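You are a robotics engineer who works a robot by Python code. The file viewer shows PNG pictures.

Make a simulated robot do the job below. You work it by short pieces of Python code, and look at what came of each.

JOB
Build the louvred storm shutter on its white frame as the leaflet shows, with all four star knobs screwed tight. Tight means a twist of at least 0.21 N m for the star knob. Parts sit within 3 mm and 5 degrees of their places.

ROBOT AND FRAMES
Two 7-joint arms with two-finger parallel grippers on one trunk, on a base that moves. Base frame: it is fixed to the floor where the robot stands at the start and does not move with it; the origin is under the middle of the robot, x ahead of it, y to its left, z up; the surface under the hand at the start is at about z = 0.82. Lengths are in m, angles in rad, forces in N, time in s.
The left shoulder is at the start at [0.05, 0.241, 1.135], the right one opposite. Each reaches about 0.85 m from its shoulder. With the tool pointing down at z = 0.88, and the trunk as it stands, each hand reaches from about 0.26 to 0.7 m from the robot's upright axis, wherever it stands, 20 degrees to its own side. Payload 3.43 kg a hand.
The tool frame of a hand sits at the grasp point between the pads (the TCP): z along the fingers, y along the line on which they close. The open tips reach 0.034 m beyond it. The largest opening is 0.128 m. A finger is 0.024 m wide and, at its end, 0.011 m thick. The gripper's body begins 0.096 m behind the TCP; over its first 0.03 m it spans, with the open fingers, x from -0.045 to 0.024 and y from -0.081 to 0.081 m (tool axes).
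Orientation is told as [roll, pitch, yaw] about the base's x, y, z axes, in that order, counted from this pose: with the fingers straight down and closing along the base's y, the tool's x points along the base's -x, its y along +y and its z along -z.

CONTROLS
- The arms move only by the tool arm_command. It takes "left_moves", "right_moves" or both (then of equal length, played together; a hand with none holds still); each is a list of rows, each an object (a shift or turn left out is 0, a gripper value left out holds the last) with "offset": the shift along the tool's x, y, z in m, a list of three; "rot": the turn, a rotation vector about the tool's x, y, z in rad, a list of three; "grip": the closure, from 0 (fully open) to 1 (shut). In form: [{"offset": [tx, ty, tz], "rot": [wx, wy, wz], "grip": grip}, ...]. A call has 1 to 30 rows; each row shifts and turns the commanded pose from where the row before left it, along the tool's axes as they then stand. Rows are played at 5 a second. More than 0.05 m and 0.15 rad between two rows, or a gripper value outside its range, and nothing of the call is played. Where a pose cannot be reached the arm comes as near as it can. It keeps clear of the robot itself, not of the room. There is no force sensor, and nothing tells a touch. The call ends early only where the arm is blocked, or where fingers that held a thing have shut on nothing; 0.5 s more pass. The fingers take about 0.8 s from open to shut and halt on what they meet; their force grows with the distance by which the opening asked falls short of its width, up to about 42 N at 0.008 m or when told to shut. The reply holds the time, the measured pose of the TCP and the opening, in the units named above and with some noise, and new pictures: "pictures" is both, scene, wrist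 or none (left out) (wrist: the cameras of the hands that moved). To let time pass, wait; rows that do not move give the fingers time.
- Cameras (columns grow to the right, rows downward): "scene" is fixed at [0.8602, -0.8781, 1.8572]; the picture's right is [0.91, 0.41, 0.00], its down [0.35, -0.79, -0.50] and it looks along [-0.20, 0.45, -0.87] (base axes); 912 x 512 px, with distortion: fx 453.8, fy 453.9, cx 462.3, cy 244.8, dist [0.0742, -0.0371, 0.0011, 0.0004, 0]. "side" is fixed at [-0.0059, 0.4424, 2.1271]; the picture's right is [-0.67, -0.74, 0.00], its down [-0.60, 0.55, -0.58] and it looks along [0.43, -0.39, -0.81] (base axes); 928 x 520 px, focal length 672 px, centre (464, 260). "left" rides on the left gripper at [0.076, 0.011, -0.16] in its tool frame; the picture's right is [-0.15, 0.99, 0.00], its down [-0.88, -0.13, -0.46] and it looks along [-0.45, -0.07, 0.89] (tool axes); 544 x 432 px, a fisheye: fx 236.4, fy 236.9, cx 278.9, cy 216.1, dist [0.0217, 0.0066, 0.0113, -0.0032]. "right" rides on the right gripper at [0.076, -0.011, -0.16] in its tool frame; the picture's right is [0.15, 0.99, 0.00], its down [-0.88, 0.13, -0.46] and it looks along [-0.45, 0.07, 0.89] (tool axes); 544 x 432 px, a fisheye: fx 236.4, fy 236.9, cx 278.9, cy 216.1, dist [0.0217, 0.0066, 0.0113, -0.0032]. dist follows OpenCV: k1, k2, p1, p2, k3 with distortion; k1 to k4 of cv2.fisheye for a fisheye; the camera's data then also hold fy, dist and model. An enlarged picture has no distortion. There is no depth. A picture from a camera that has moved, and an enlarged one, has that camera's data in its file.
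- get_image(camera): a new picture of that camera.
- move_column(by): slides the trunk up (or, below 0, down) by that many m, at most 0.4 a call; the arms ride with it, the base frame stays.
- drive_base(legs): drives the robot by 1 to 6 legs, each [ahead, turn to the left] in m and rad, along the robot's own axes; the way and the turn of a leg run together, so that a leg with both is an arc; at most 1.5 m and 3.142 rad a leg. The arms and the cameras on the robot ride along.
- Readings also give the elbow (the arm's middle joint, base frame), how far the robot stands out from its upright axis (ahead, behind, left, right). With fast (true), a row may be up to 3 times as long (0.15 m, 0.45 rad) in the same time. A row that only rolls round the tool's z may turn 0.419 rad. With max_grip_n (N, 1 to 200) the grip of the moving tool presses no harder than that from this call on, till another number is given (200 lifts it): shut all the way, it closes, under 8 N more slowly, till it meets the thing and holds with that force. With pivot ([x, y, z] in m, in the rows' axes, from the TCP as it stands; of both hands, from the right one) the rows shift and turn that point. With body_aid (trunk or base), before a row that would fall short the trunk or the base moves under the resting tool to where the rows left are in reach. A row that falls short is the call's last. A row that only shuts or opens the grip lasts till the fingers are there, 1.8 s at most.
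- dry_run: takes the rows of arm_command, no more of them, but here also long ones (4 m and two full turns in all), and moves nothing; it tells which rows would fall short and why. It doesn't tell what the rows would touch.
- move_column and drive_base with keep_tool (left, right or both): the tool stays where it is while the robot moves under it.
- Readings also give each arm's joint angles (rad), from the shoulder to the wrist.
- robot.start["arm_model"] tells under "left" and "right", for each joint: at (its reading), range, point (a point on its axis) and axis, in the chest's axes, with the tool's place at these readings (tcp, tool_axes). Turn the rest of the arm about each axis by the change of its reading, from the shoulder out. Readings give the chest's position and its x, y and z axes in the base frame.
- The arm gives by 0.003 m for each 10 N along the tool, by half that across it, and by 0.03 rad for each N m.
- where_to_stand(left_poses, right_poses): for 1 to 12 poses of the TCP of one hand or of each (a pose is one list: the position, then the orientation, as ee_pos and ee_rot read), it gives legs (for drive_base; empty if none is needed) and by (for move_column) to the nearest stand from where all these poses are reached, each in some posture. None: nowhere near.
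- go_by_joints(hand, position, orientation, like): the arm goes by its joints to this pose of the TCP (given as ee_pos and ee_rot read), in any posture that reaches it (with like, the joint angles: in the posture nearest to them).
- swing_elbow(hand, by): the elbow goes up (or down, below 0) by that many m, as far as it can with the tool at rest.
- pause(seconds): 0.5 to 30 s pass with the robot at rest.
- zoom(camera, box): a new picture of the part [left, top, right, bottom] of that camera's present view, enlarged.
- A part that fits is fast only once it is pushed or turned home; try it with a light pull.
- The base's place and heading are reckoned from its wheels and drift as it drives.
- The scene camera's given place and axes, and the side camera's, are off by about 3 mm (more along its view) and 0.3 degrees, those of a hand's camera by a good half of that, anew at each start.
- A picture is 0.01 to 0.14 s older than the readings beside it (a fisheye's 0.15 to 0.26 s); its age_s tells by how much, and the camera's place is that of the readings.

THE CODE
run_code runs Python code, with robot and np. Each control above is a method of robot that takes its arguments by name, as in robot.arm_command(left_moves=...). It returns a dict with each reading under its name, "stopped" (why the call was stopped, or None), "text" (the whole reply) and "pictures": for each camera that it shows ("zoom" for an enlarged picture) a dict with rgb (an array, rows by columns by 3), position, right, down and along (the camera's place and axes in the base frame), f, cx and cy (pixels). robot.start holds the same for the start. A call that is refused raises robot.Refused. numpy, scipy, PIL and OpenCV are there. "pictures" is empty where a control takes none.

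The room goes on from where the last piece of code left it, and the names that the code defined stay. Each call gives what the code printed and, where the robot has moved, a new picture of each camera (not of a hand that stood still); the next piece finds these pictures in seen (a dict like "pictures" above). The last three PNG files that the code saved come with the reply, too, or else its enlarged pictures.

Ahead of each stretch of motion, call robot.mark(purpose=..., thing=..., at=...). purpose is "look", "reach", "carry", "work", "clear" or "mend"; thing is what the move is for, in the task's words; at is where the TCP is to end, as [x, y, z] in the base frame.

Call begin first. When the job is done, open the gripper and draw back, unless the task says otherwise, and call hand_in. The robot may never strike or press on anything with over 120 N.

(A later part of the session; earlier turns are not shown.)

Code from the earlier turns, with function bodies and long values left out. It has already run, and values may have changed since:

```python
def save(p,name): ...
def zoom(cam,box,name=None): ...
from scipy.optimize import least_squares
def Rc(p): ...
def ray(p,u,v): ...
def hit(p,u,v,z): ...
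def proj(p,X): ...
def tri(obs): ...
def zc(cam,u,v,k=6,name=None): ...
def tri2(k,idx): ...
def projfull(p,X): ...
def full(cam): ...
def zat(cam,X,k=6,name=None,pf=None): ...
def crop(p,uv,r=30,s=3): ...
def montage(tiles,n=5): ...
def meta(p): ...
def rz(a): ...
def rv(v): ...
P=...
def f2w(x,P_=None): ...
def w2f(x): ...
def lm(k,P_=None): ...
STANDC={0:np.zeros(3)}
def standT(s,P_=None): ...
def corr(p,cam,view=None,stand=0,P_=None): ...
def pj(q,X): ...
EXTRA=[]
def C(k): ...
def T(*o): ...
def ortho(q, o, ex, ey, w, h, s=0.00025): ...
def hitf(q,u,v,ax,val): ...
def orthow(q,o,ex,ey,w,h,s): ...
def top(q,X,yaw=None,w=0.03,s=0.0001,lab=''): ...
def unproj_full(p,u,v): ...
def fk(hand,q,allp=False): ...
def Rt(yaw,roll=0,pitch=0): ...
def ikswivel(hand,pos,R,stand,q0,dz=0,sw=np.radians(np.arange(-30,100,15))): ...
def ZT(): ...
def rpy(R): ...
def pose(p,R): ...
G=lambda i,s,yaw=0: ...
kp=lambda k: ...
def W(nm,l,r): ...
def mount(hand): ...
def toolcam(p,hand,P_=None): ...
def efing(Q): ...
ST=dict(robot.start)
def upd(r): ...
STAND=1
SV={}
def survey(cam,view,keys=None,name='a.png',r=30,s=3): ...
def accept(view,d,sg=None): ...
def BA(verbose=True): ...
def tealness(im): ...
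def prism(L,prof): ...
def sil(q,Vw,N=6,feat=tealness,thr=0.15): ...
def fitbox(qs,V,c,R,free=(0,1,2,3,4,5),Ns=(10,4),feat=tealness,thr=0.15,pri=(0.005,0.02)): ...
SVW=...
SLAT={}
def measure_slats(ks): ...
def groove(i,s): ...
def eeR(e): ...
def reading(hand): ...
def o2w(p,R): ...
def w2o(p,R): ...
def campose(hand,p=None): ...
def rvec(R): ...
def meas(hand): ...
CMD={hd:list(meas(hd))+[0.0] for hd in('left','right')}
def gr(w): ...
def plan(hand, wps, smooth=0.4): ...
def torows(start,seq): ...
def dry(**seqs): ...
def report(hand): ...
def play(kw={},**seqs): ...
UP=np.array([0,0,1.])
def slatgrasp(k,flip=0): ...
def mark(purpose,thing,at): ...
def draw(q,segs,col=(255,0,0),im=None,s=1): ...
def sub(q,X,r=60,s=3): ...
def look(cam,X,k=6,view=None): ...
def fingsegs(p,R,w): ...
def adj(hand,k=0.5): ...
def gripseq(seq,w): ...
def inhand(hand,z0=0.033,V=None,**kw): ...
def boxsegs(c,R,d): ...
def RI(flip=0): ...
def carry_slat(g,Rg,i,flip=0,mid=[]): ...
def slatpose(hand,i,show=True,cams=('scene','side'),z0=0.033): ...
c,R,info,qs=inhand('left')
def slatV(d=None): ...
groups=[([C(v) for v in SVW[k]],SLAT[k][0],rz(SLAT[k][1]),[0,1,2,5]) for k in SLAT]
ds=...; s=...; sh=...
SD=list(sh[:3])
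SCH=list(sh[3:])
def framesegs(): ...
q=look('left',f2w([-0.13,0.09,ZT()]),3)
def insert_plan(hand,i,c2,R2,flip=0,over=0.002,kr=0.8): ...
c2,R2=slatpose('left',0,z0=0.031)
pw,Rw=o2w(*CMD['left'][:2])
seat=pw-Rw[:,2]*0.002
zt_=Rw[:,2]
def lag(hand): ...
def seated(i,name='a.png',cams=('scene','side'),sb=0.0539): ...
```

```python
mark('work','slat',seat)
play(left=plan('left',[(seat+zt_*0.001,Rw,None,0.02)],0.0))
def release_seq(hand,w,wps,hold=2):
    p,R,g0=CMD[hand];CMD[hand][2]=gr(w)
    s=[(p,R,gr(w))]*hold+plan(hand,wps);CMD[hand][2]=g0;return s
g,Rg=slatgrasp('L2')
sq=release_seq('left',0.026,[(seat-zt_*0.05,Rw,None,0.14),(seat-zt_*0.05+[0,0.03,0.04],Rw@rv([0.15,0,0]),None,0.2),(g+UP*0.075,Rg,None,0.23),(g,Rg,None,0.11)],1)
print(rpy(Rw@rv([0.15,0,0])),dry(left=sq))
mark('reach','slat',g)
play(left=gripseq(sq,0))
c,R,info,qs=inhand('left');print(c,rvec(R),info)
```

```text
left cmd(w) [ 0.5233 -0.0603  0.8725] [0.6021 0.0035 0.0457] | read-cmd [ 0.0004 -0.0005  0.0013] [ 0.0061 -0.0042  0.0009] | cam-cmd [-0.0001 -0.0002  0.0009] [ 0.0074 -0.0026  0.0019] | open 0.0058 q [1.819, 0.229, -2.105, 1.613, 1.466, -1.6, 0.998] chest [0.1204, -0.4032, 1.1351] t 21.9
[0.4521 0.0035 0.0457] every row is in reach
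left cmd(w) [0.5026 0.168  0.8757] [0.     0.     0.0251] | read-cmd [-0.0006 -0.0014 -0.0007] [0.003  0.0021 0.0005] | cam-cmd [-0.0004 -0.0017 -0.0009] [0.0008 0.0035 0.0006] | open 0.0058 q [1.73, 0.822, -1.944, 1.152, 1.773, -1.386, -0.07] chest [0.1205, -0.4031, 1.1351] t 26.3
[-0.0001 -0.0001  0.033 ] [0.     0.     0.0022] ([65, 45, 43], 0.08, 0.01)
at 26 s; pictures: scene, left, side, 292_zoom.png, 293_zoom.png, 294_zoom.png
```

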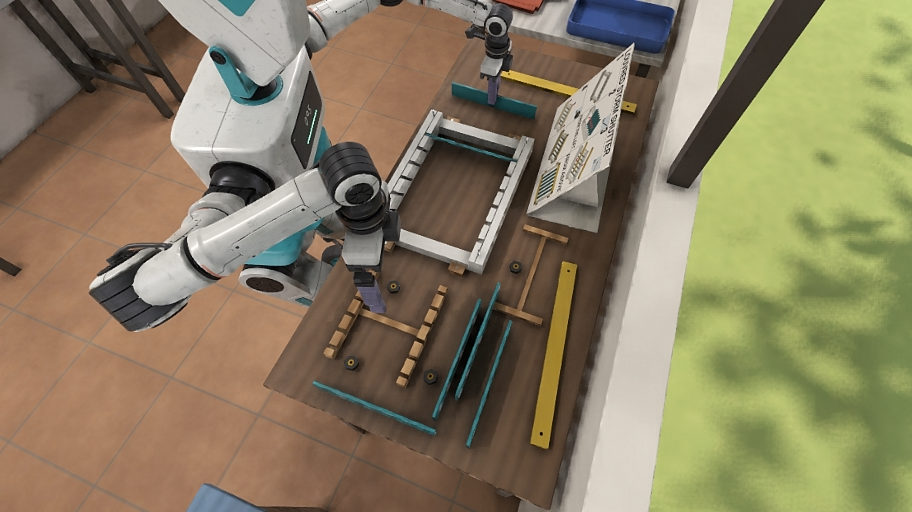

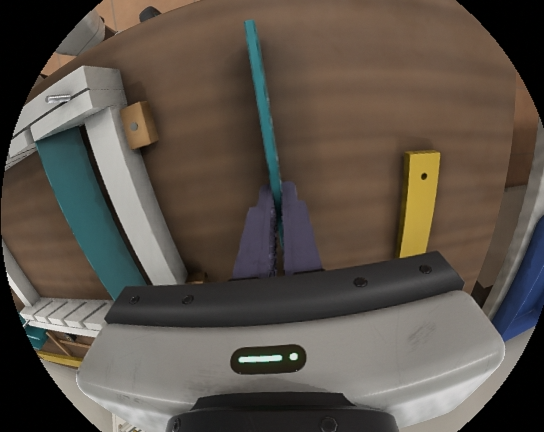

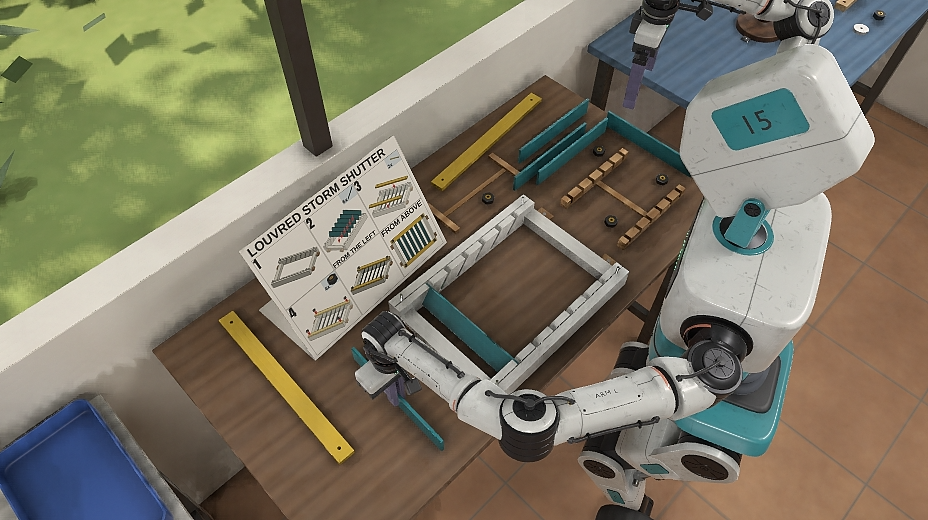

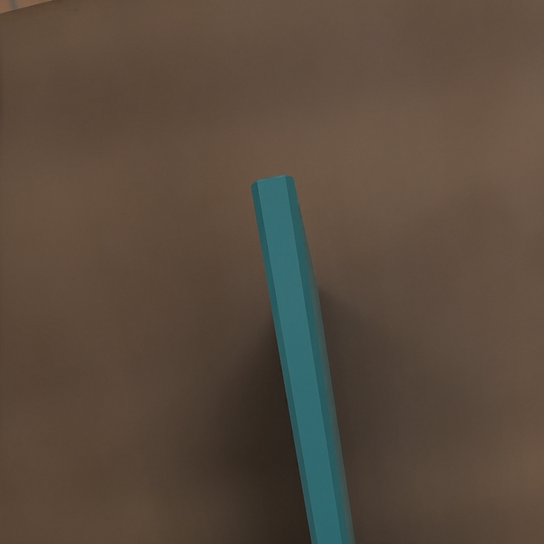

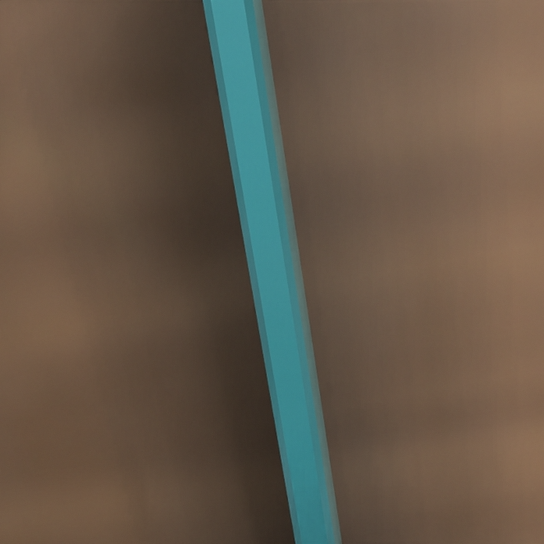

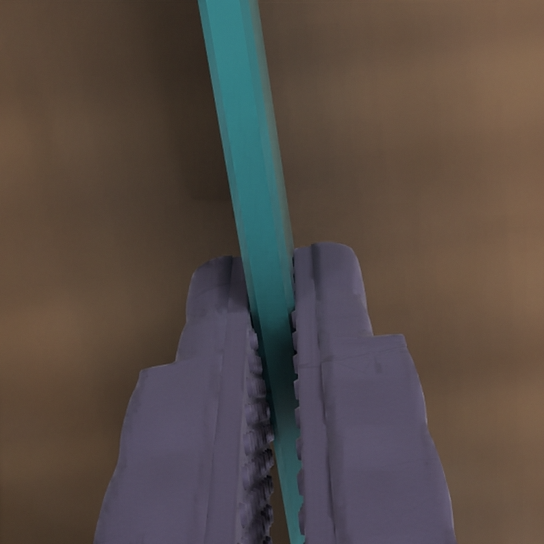

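```python
seated(0,'b.png')
SL=np.radians(34.8)
adj('left',0.4)
mark('carry','slat',groove(1,-0.005))
sq=plan('left',carry_slat(g,Rg,1));print(dry(left=sq))
play(left=sq)
c2,R2=slatpose('left',1)
```

```text
every row is in reach
left cmd(w) [ 0.5274 -0.1527  0.9248] [0.6074 0.     0.0478] | read-cmd [-0.0003 -0.0006  0.0009] [-0.0011 -0.0051  0.0018] | cam-cmd [-0.0004  0.0016  0.0006] [-0.0029 -0.0036 -0.0005] | open 0.0058 q [1.902, 0.026, -2.0, 1.552, 1.639, -1.71, 1.08] chest [0.1205, -0.403, 1.1349] t 29.8
slat vs cmd [-0.0002  0.0017 -0.0026] [-0.034  -0.0046 -0.002 ] ([43, 44, 109, 103], 1.05, -1.0) | lower edge in groove axes [-0.0003  0.0025 -0.0117]
at 30 s; pictures: scene, left, side, b.png, a.png
```

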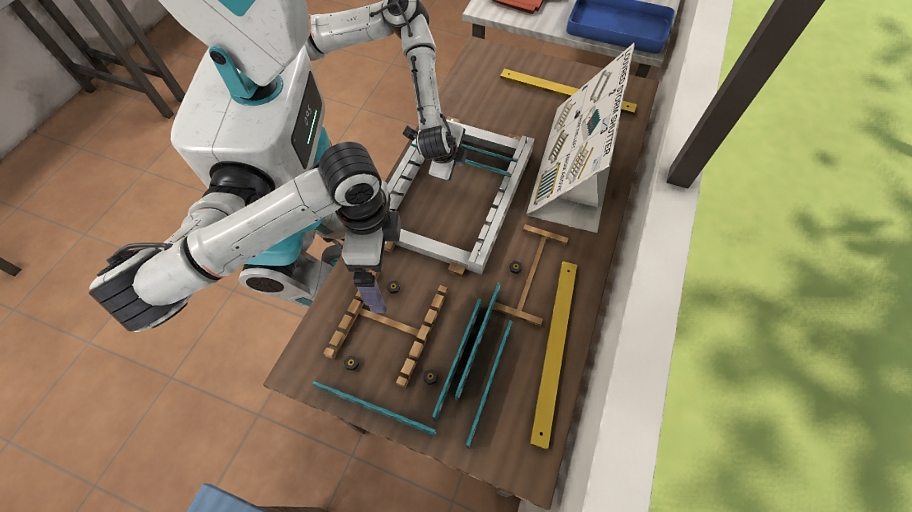

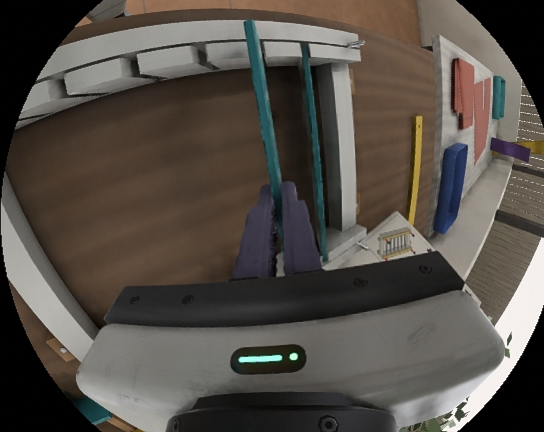

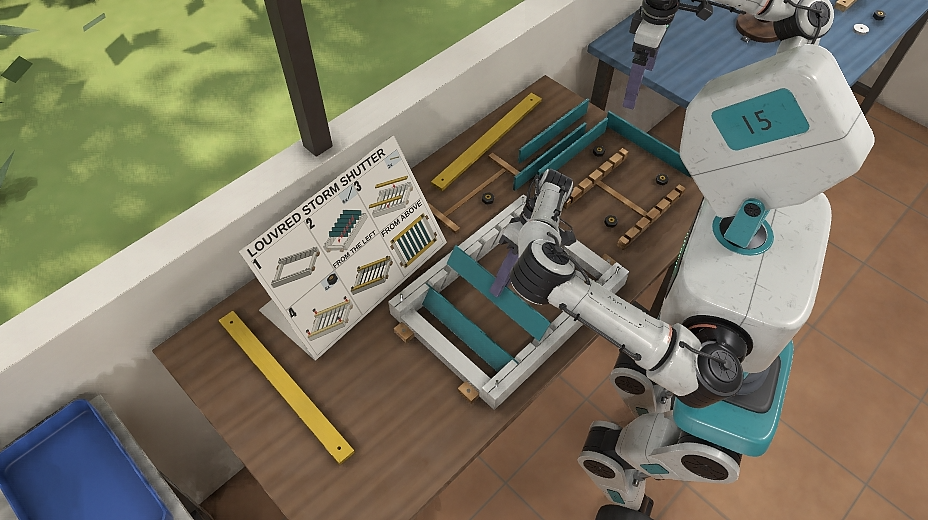

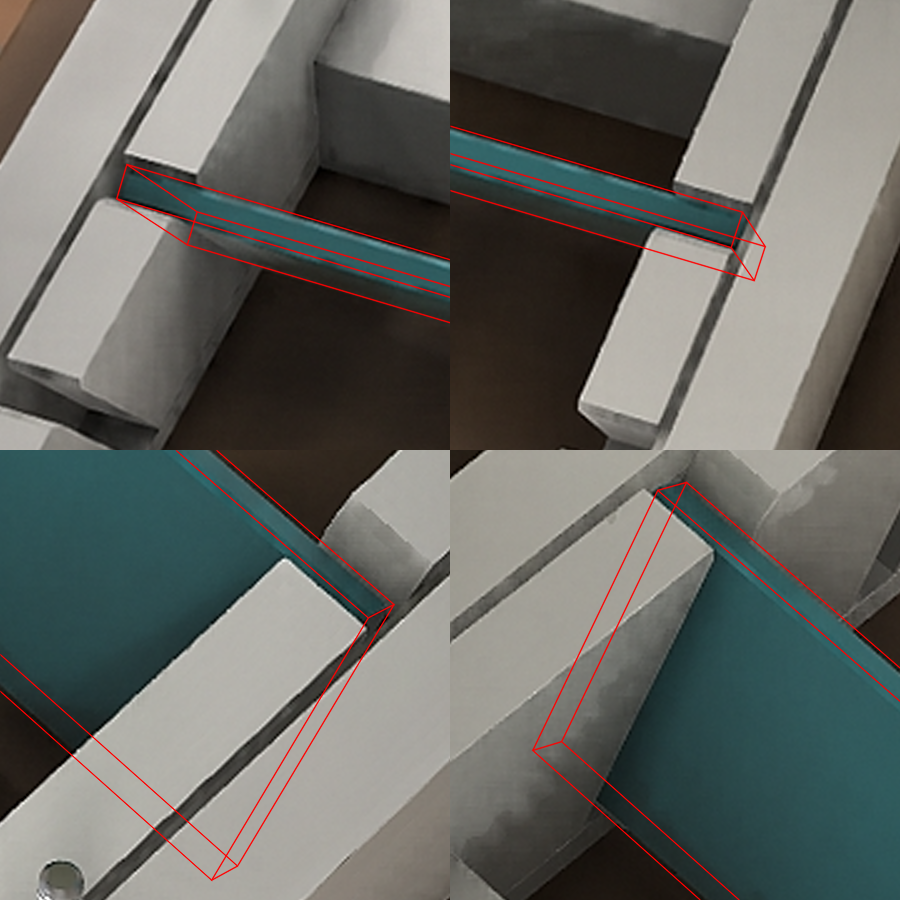

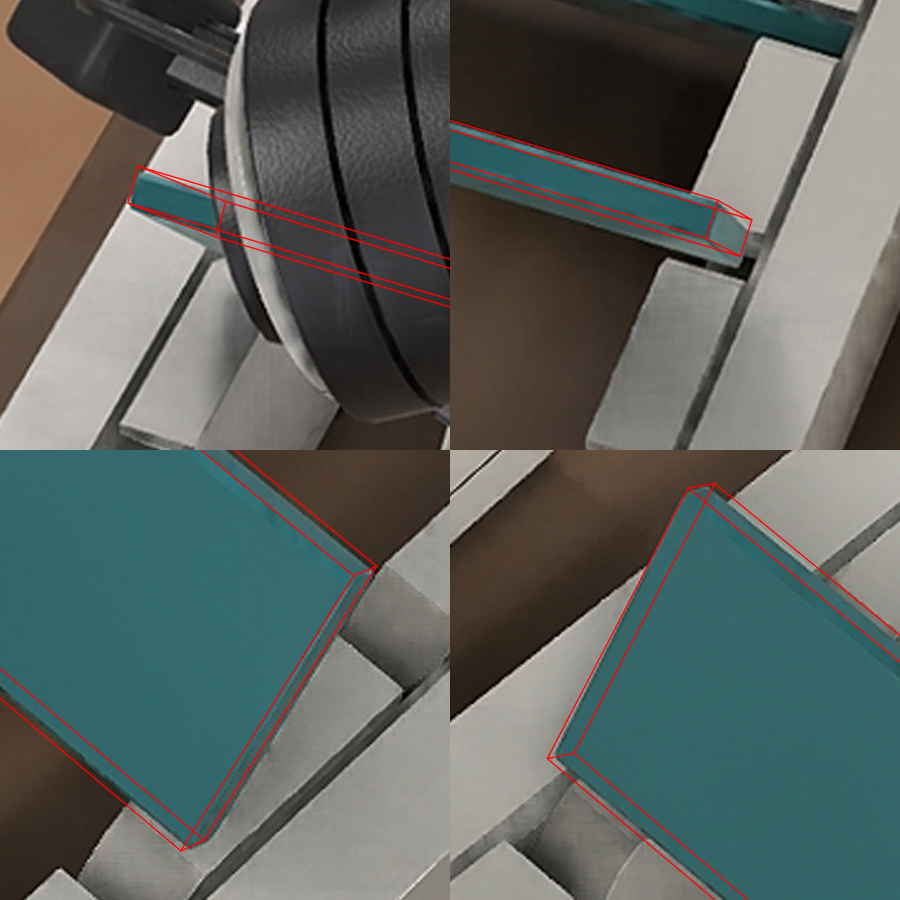

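```python
def slatpose(hand,i,show=True,cams=('scene','side'),z0=0.033,thr=0.05,free=(0,1,2,4,5)):
    pw,Rw=o2w(*CMD[hand][:2]);c=pw+Rw[:,2]*z0;qs=[];ends=[]
    for cam in cams:
        for sx in(1,-1):
            X=c+Rw[:,0]*0.13*sx;qs.append(look(cam,X));ends.append(X)
    c2,R2,info=fitbox(qs,slatV(),c,Rw,free=free,Ns=(8,5,4),pri=(0.001,0.003),thr=thr)
    Ri=RI(0);e=Ri.T@(c2+R2[:,2]*0.025-groove(i,0))
    print('slat vs cmd',Rw.T@(c2-c),rvec(Rw.T@R2),info,'| lower edge in groove axes',e,'| lag',*lag(hand))
    if show: save(montage([draw(sub(q,X,80,2),boxsegs(c2,R2,SD)) for q,X in zip(qs,ends)],4),'a.png')
    return c2,R2
c2,R2=slatpose('left',1)
q=look('left',f2w([-0.13,0.06,ZT()]),3);save(draw(q,framesegs()),'b.png')
```

```text
slat vs cmd [-0.0003  0.0003 -0.0019] [ 0.     -0.0059 -0.0052] ([43, 52, 108, 102], 0.28, 0.16) | lower edge in groove axes [-0.0004  0.0003 -0.0109] | lag [ 0.0004  0.0009 -0.0004] [ 0.0022 -0.0031 -0.003 ]
at 30 s; pictures: a.png, b.png
```

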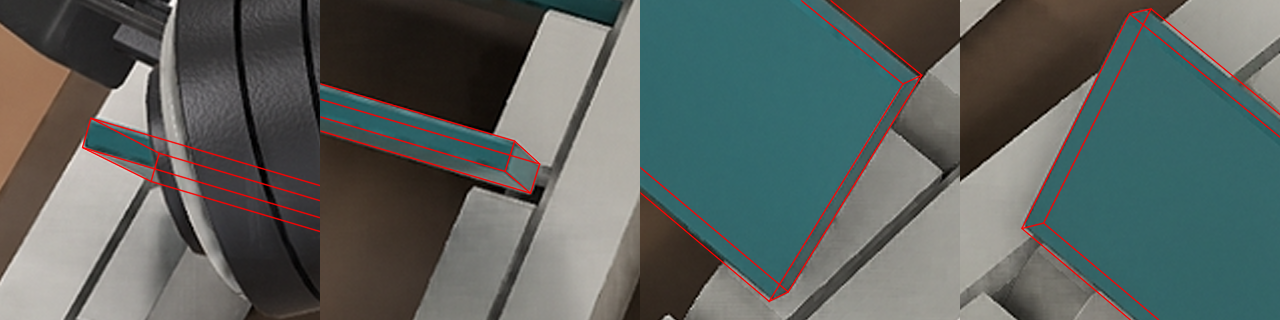

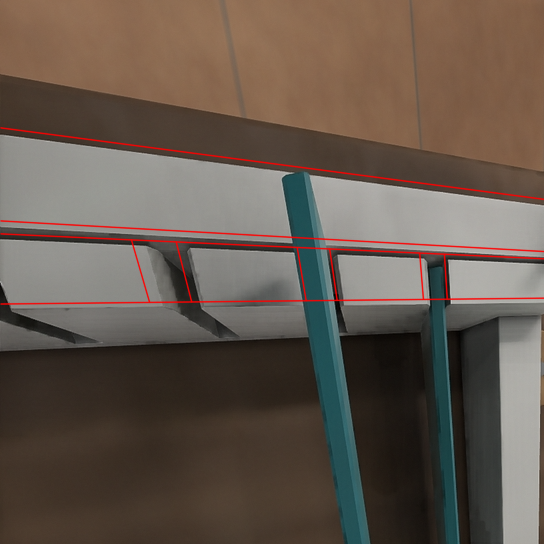

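```python
mark('work','slat',groove(1,-0.003))
play(left=plan('left',insert_plan('left',1,c2,R2,over=0.0025,kr=0.6),0.25));print(lag('left'))
def seated(i,name='a.png',cams=('scene','side'),sb=0.0539):
    c=groove(i,sb-SD[2]/2);R=RI();tl=[]
    for cam in cams:
        for sx in(1,-1):
            X=c+R[:,0]*0.125*sx;tl.append(draw(sub(look(cam,X),X,80,2),boxsegs(c,R,SD)))
    save(montage(tl,4),name)
seated(1)
st=(ST['chest position'][0]+0.009,ST['chest position'][1]-0.0044,0.388)
for k,fl in [('R2',0),('R1',np.pi),('R1',0)]:
    g,Rg=slatgrasp(k,fl)
    print(k,fl,dry(right=plan('right',[(g+UP*0.1,Rg,None,0.2),(g,Rg,None,0.1)])))
```

```text
left cmd(w) [ 0.5254 -0.1147  0.8695] [0.6074 0.0047 0.0472] | read-cmd [ 0.0012 -0.0014  0.0033] [ 0.0057 -0.0024  0.0004] | cam-cmd [ 0.     -0.001   0.0032] [ 0.0036 -0.0015  0.0002] | open 0.0058 q [1.819, 0.079, -2.098, 1.562, 1.543, -1.616, 1.073] chest [0.1216, -0.4029, 1.1345] t 32.0
(array([-0.0005,  0.0009, -0.0034]), array([-0.0046, -0.0016, -0.0015]))
R2 0 every row is in reach
R1 3.141592653589793 right hand would fall short: row 5, 6, 7, 8, 9, 10, 11, 12, 13, 14, 15, 16, 17, 18, 19, 20, 21, 22 (row 5: joint 6, 7 at its end (1 is at the shoulder); short by 0.01 m and 0.087 rad; another posture of the arm reaches the last pose; with body_aid the robot looks for a place from which the rows are in reach)
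R1 0 every row is in reach
at 32 s; pictures: scene, left, side, a.png
```

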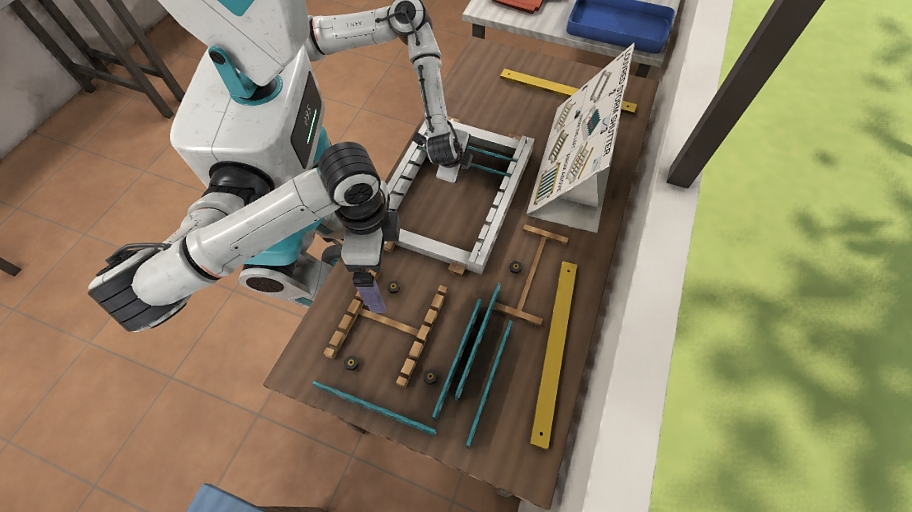

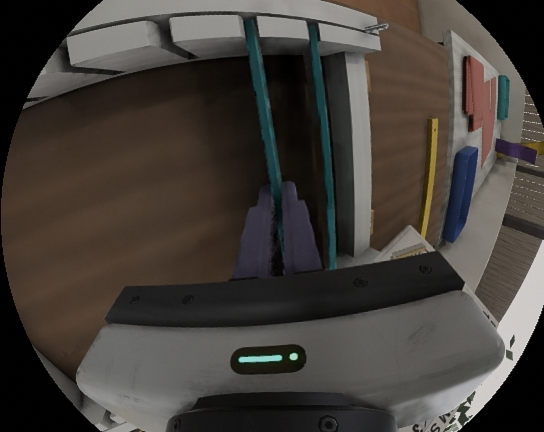

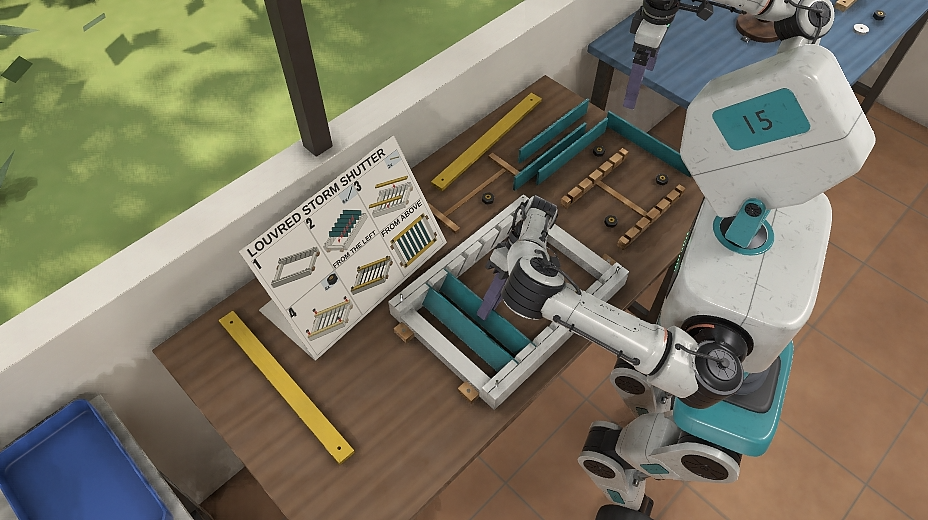

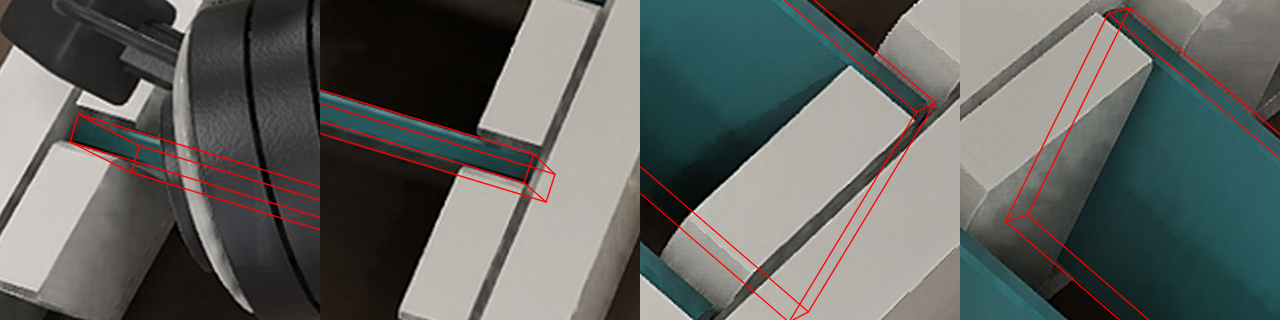

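```python
def midR(i): return [(np.array([0.64,-0.46,0.99]),Rt(-0.6,0.25),None,0.22)]
for k in ['R2','R4','R1']:
    g,Rg=slatgrasp(k)
    print(k,dry(right=plan('right',[(g+UP*0.1,Rg,None,0.2),(g,Rg,None,0.1)]+carry_slat(g,Rg,2)+[(groove(2,-0.003),RI(),None,0.1)])))
pf=full('scene');qf=corr(pf,'scene')
for uv in [(171,117),(186,100),(85,90),(18,272)]: print('chair foot',hit(qf,*unproj_full(pf,*uv),0))
pw,Rw=o2w(*CMD['left'][:2])
PARK=(np.array([0.2,0.17,0.99]),Rt(0.8))
sql=release_seq('left',0.026,[(pw-Rw[:,2]*0.055,Rw,None,0.14),(pw-Rw[:,2]*0.055+[-0.02,0.04,0.06],Rw@rv([0.2,0,0]),None,0.2),(*PARK,0.06,0.23)],2)
print(len(sql),dry(left=sql))
```

```text
R2 right hand would fall short: row 25, 26, 27, 28, 29, 30 (row 25: the arm would meet the other arm; short by 0.063 m and 0.227 rad; the last pose is in reach with the trunk moved by 0.05 m; with body_aid the robot looks for a place from which the rows are in reach)
R4 right hand would fall short: row 25, 26, 27, 28, 29, 30 (row 25: the arm would meet the other arm; short by 0.056 m and 0.192 rad; the last pose is in reach with the trunk moved by 0.05 m; with body_aid the robot looks for a place from which the rows are in reach)
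R1 right hand would fall short: row 23, 24, 25, 26, 27, 28, 29, 30 (row 23: the arm would meet the other arm; short by 0.04 m and 0.035 rad; the last pose is in reach with the trunk moved by 0.05 m; with body_aid the robot looks for a place from which the rows are in reach)
chair foot [-1.3539  0.1816  0.    ]
chair foot [-1.3685  0.3186  0.    ]
chair foot [-1.9252  0.1483  0.    ]
chair foot [-1.3094 -0.8308  0.    ]
17 every row is in reach
at 32 s; pictures: scene, side
```

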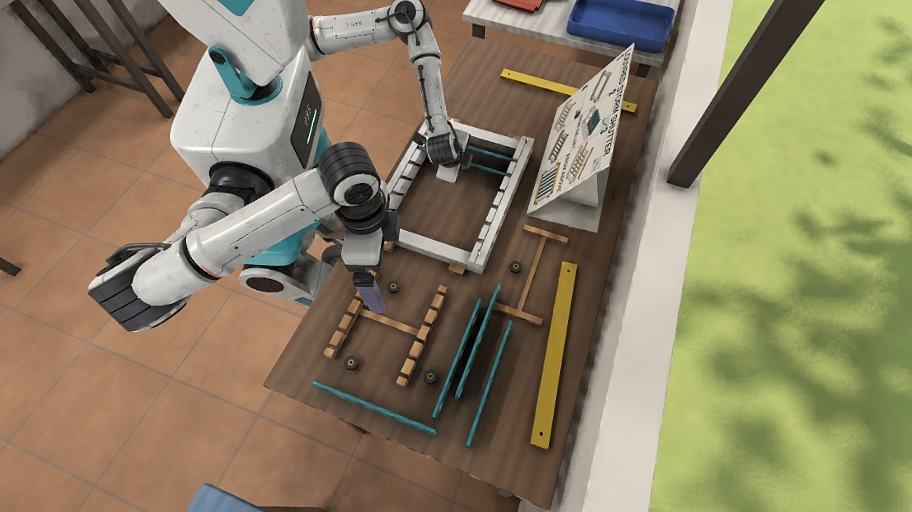

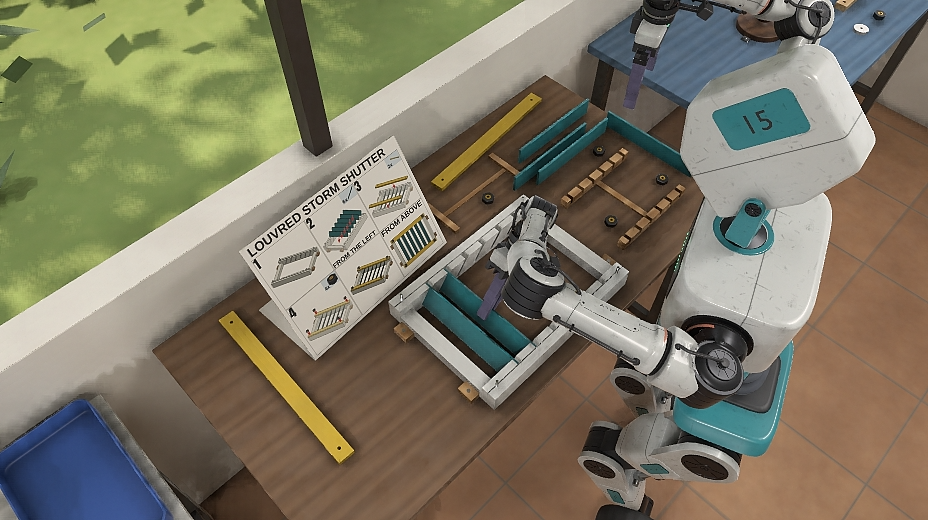

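```python
for k,i in [('R2',2),('R4',2),('R1',2),('R3',5)]:
    g,Rg=slatgrasp(k)
    print(k,dry(left=sql,right=plan('right',[(g+UP*0.1,Rg,None,0.2),(g,Rg,None,0.1)]+carry_slat(g,Rg,i)+[(groove(i,-0.003),RI(),None,0.1)])))
save(np.zeros((8,8,3),np.uint8),'a.png')
```

```text
R2 right hand would fall short: row 26, 27, 28, 29, 30 (row 26: joint 1, 2 at its end (1 is at the shoulder); short by 0.004 m and 0.0 rad; the last pose is in reach with the trunk moved by 0.05 m; with body_aid the robot looks for a place from which the rows are in reach)
R4 right hand would fall short: row 26, 27, 28, 29, 30 (row 26: joint 1, 2 at its end (1 is at the shoulder); short by 0.004 m and 0.0 rad; the last pose is in reach with the trunk moved by 0.05 m; with body_aid the robot looks for a place from which the rows are in reach)
R1 every row is in reach
R3 every row is in reach
at 32 s; pictures: scene, side, a.png
```

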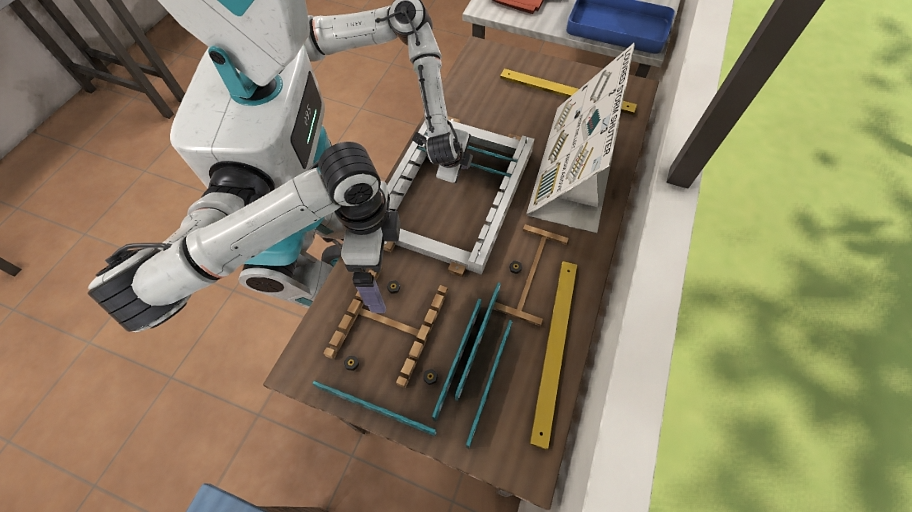

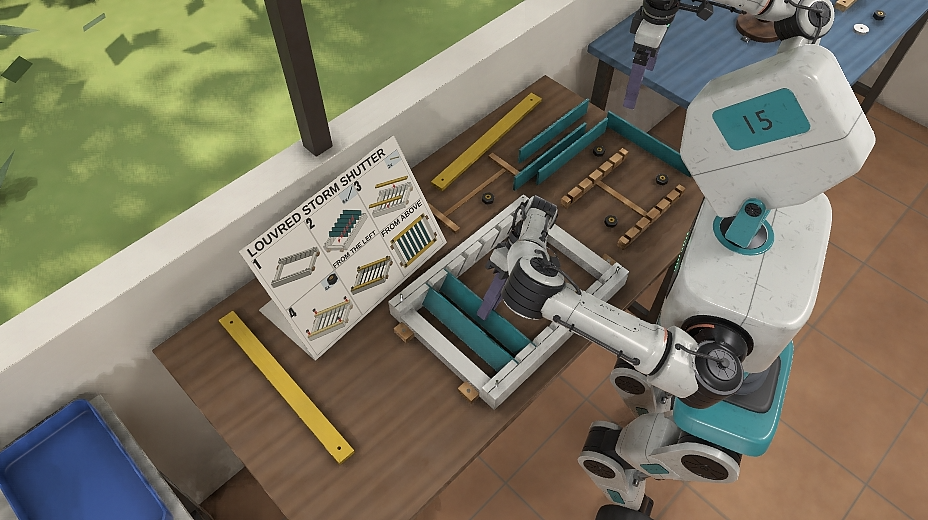

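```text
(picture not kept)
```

```python
adj('right',0.6)
def hold(s,n=1): return s+[s[-1]]*n
g,Rg=slatgrasp('R1')
sqr=plan('right',[(g+UP*0.11,Rg,0.028,0.14),(g+UP*0.045,Rg,None,0.1)])
mark('reach','slat',g)
play(left=sql,right=sqr)
survey('right','right3',name='a.png')
q=look('right',g,3);save(draw(q,boxsegs(SLAT['R1'][0],rz(SLAT['R1'][1]),SD)),'b.png')
```

```text
left cmd(w) [0.2  0.17 0.99] [0.  0.  0.8] | read-cmd [-0.0016 -0.0017  0.0007] [-0.0036  0.0035 -0.0004] | cam-cmd [-0.0004 -0.0009 -0.0003] [-0.0066  0.0022 -0.0013] | open 0.0586 q [2.283, 1.801, -1.848, 1.991, 1.607, -2.016, 0.634] chest [0.1211, -0.4022, 1.1339] t 35.9
right cmd(w) [ 0.6189 -0.7894  0.9209] [0.     0.     0.0586] | read-cmd [0.0006 0.0004 0.0002] [ 0.0028  0.0042 -0.    ] | cam-cmd [ 0.0007 -0.0002  0.0008] [ 0.0009  0.0039 -0.0008] | open 0.0295 q [0.599, 1.897, -0.764, 1.866, -1.347, 1.365, -2.745] chest [0.1211, -0.4022, 1.1339] t 35.9
at 36 s; pictures: scene, right, left, side, a.png, b.png
```

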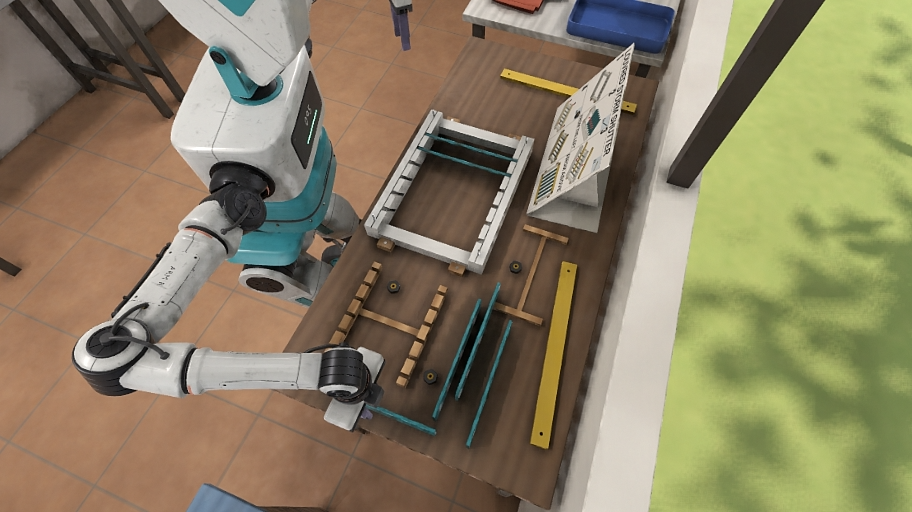

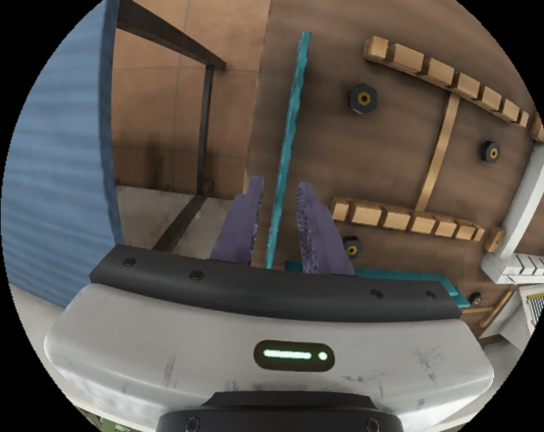

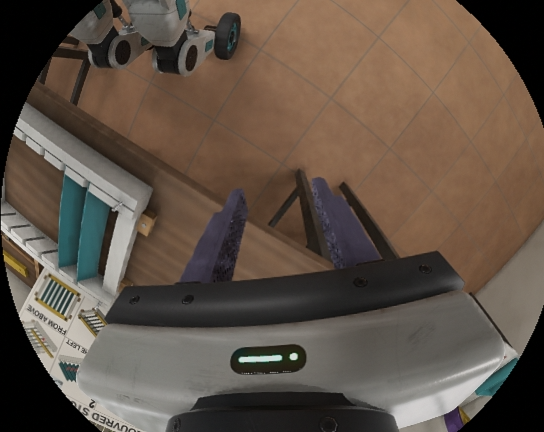

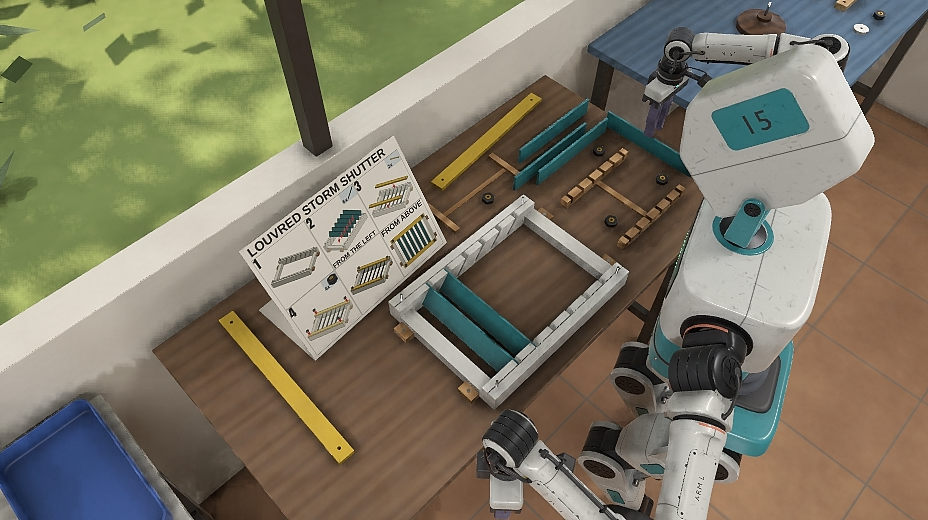

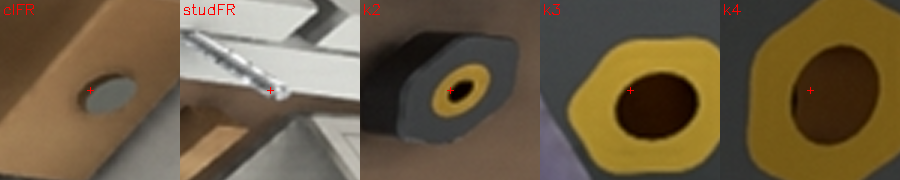

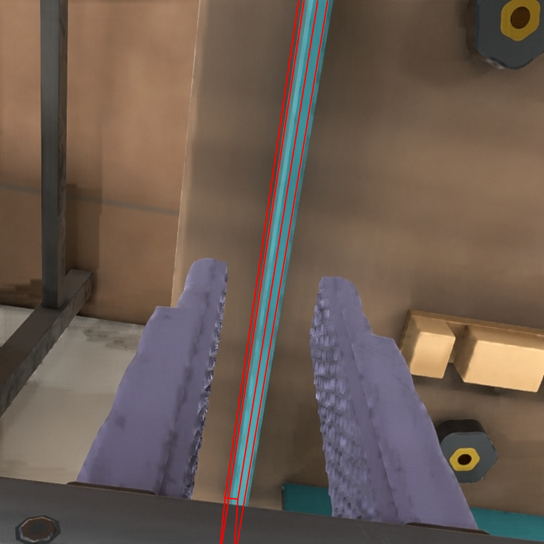

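```python
def newstand(link=True):
    global STAND
    old=STAND;STAND=max(k for k in STANDC if k<99 or k>=100)+1
    if STAND==99: STAND=100
    new=STAND;STANDC[new]=np.r_[ST['chest position'][:2],0]
    Rs,ts=standT(old);c=STANDC[new];P['stand%d'%new]=np.r_[(Rs@c+ts-c)[:2],P['stand%d'%old][2]]
    if link: EXTRA.append(lambda Q,a=old,b=new:(Q['stand%d'%a]-Q['stand%d'%b])/[0.0005,0.0005,0.0025])
newstand()
for k in SV['right3']: SV['right3'][k][0]['stand']=STAND
accept('right3',{'clFR':(110,95),'k2':(461,91),'k3':(657,105.5),'k4':(835.5,95.5)},0.6)
BA(2);measure_slats(['R1','R2','R3','R4'])
adj('right',0.6)
g,Rg=slatgrasp('R1')
print(dry(right=plan('right',[(g,Rg,None,0.1)]+carry_slat(g,Rg,2)+[(groove(2,-0.003),RI(),None,0.1)])))
mark('reach','slat',g)
play(right=gripseq(plan('right',[(g,Rg,None,0.09)],0.3),0))
c,R,info,qs=inhand('right');print(c,rvec(R),info)
save(np.hstack([draw(q,boxsegs(c,R,SD)) for q in qs[::2]])[::2,::2],'a.png')
```

```text
rms 0.4527699231771131 bad []
frame [ 0.5286 -0.1824  0.0478] [0.0007 0.0006 0.0012]
stud [0.1439 0.1966 0.8949] [0.0002 0.0002 0.001 ]
cl [0.1003 0.2337 0.8383] [0.0001 0.0002 0.001 ]
zb [0.8305] [0.001]
zk [0.837] [0.001]
cam_scene [ 0.0024 -0.     -0.0074  0.0013  0.0004  0.0011] [0.0013 0.001  0.0013 0.0005 0.0008 0.0011]
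cam_side [-0.0004  0.0019 -0.0033 -0.0028 -0.0005 -0.003 ] [0.0012 0.001  0.0015 0.0006 0.0008 0.001 ]
cam_left [-0.0006 -0.0021 -0.0014 -0.0001  0.0022  0.0029] [0.0003 0.0004 0.001  0.0011 0.0009 0.001 ]
cam_right [-0.0003  0.0007  0.0029  0.0006 -0.0039 -0.0037] [0.0003 0.0004 0.001  0.0011 0.001  0.001 ]
bRa [ 0.8997 -0.3016] [0.0009 0.0009]
bRb [ 0.9598 -0.6901] [0.0011 0.001 ]
bLa [0.5002 0.316 ] [0.0009 0.0007]
bLb [0.8933 0.3248] [0.0011 0.001 ]
k1 [ 0.7745 -0.3458] [0.0008 0.0007]
k2 [ 0.5168 -0.5206] [0.0008 0.0006]
k3 [ 0.6965 -0.6805] [0.0009 0.0008]
k4 [ 0.5196 -0.7247] [0.0009 0.0007]
v_left0 [ 0.0001  0.0004  0.0002 -0.0002  0.0004 -0.0015] [0.0005 0.0005 0.0004 0.0011 0.0009 0.0011]
v_right0 [ 0.     -0.0003 -0.0006  0.0015 -0.0001  0.0011] [0.0005 0.0005 0.0004 0.0011 0.001  0.0011]
fing [0.0116 0.0647 0.0332] [0.0001 0.0004 0.0009]
stand1 [ 0.0089 -0.0047  0.0015] [0.0007 0.0007 0.0012]
v_left1 [-0.0003 -0.0002  0.     -0.0001 -0.001   0.0033] [0.0005 0.0005 0.0004 0.0011 0.001  0.0011]
v_right1 [ 0.0003  0.0001  0.0004 -0.001   0.001  -0.0028] [0.0005 0.0005 0.0004 0.0011 0.001  0.0011]
v_right2 [ 0.0003 -0.      0.0002 -0.0002 -0.0004  0.0011] [0.0005 0.0005 0.0004 0.001  0.001  0.001 ]
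stand99 [ 0.0096 -0.0048 -0.0062] [0.0008 0.0009 0.0014]
v_left2 [ 0.0001  0.0004 -0.0009 -0.001   0.0014 -0.0008] [0.0005 0.0005 0.0004 0.0013 0.0012 0.0011]
stand2 [ 0.009  -0.0047  0.0005] [0.0008 0.0008 0.0015]
v_left3 [-0.0003  0.0001 -0.     -0.     -0.0008 -0.0002] [0.0005 0.0005 0.0004 0.0012 0.001  0.0011]
v_right3 [-0.0001 -0.0003  0.0006  0.0006 -0.0007 -0.    ] [0.0005 0.0005 0.0004 0.0013 0.0011 0.0011]
R1 (array([ 0.6184, -0.7889,  0.8439]), np.float64(0.05849436506749225)) ([94, 57, 88], 0.1, 0.0)
R2 (array([ 0.7366, -0.6179,  0.8443]), np.float64(-1.5232341571056607)) ([33, 28, 27, 66, 42], 0.12, -0.03)
R3 (array([ 0.7628, -0.5602,  0.844 ]), np.float64(-1.5230690786149286)) ([20, 40, 67, 75], 0.19, -0.11)
R4 (array([ 0.8222, -0.6373,  0.8443]), np.float64(-1.5229322572422466)) ([89, 23, 136, 64, 120], 0.12, -0.07)
every row is in reach
right cmd(w) [ 0.6184 -0.7889  0.8769] [0.     0.     0.0585] | read-cmd [-0.0002 -0.0008 -0.003 ] [-0.0018 -0.0041 -0.002 ] | cam-cmd [-0.0004  0.0002 -0.0011] [-0.0021 -0.0024 -0.001 ] | open 0.0058 q [0.559, 1.862, -0.85, 1.878, -1.412, 1.241, -2.721] chest [0.1211, -0.4022, 1.1338] t 37.7
[0.0011 0.0002 0.033 ] [ 0.      0.     -0.0015] ([87, 85, 53], 0.22, -0.12)
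at 38 s; pictures: scene, right, side, a.png
```

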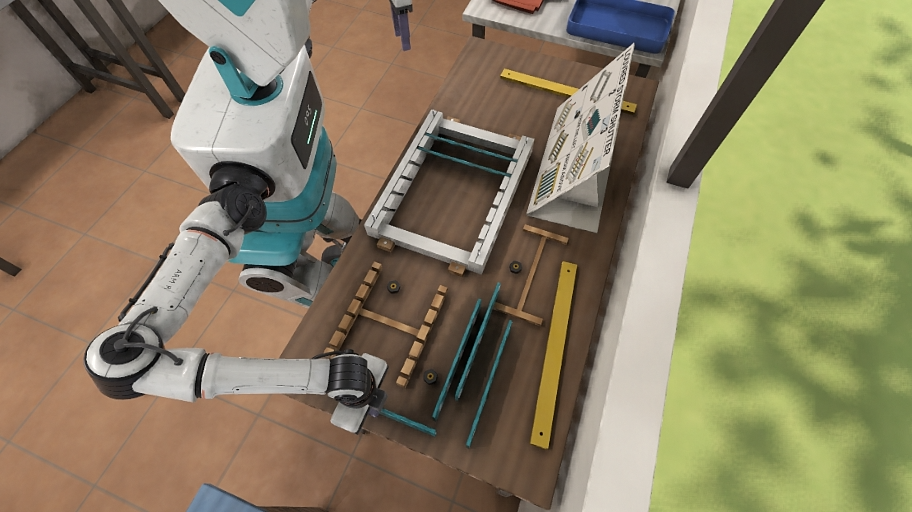

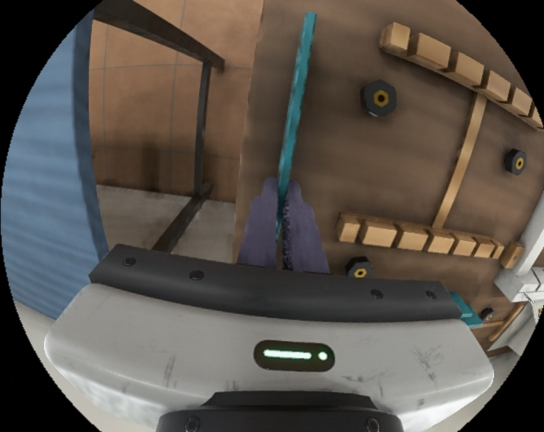

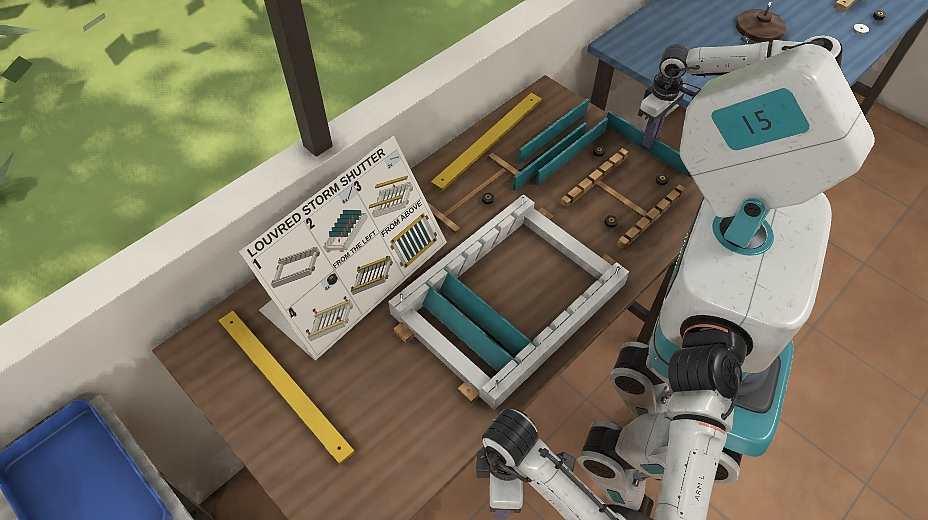

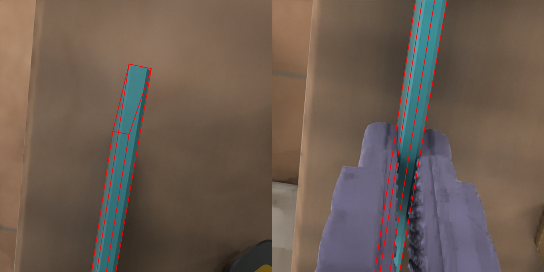

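```python
adj('right',0.4)
mark('carry','slat',groove(2,-0.005))
sq=plan('right',carry_slat(g,Rg,2));d=dry(right=sq);print(d)
if 'every' in d:
    play(right=hold(sq))
    c2,R2=slatpose('right',2,z0=0.032)
    q=look('right',f2w([-0.13,0.0116,ZT()]),3);save(draw(q,framesegs()),'b.png')
```

```text
every row is in reach
right cmd(w) [ 0.5298 -0.209   0.9258] [ 0.6074 -0.      0.0478] | read-cmd [-0.0008 -0.0004 -0.0002] [-0.0003 -0.001   0.0057] | cam-cmd [ 0.0002 -0.0005  0.0006] [-0.0027  0.      0.0045] | open 0.0058 q [0.977, 0.379, -0.93, 1.93, -2.021, 1.478, -1.555] chest [0.1211, -0.4022, 1.1338] t 42.5
slat vs cmd [ 0.0017  0.0002 -0.0008] [ 0.      0.0076 -0.008 ] ([28, 52, 111, 103], 0.15, 0.0) | lower edge in groove axes [ 0.0019  0.0002 -0.0108] | lag [ 0.0004 -0.0003 -0.0004] [ 0.0016  0.0025 -0.0044]
at 43 s; pictures: scene, right, side, a.png, b.png
```

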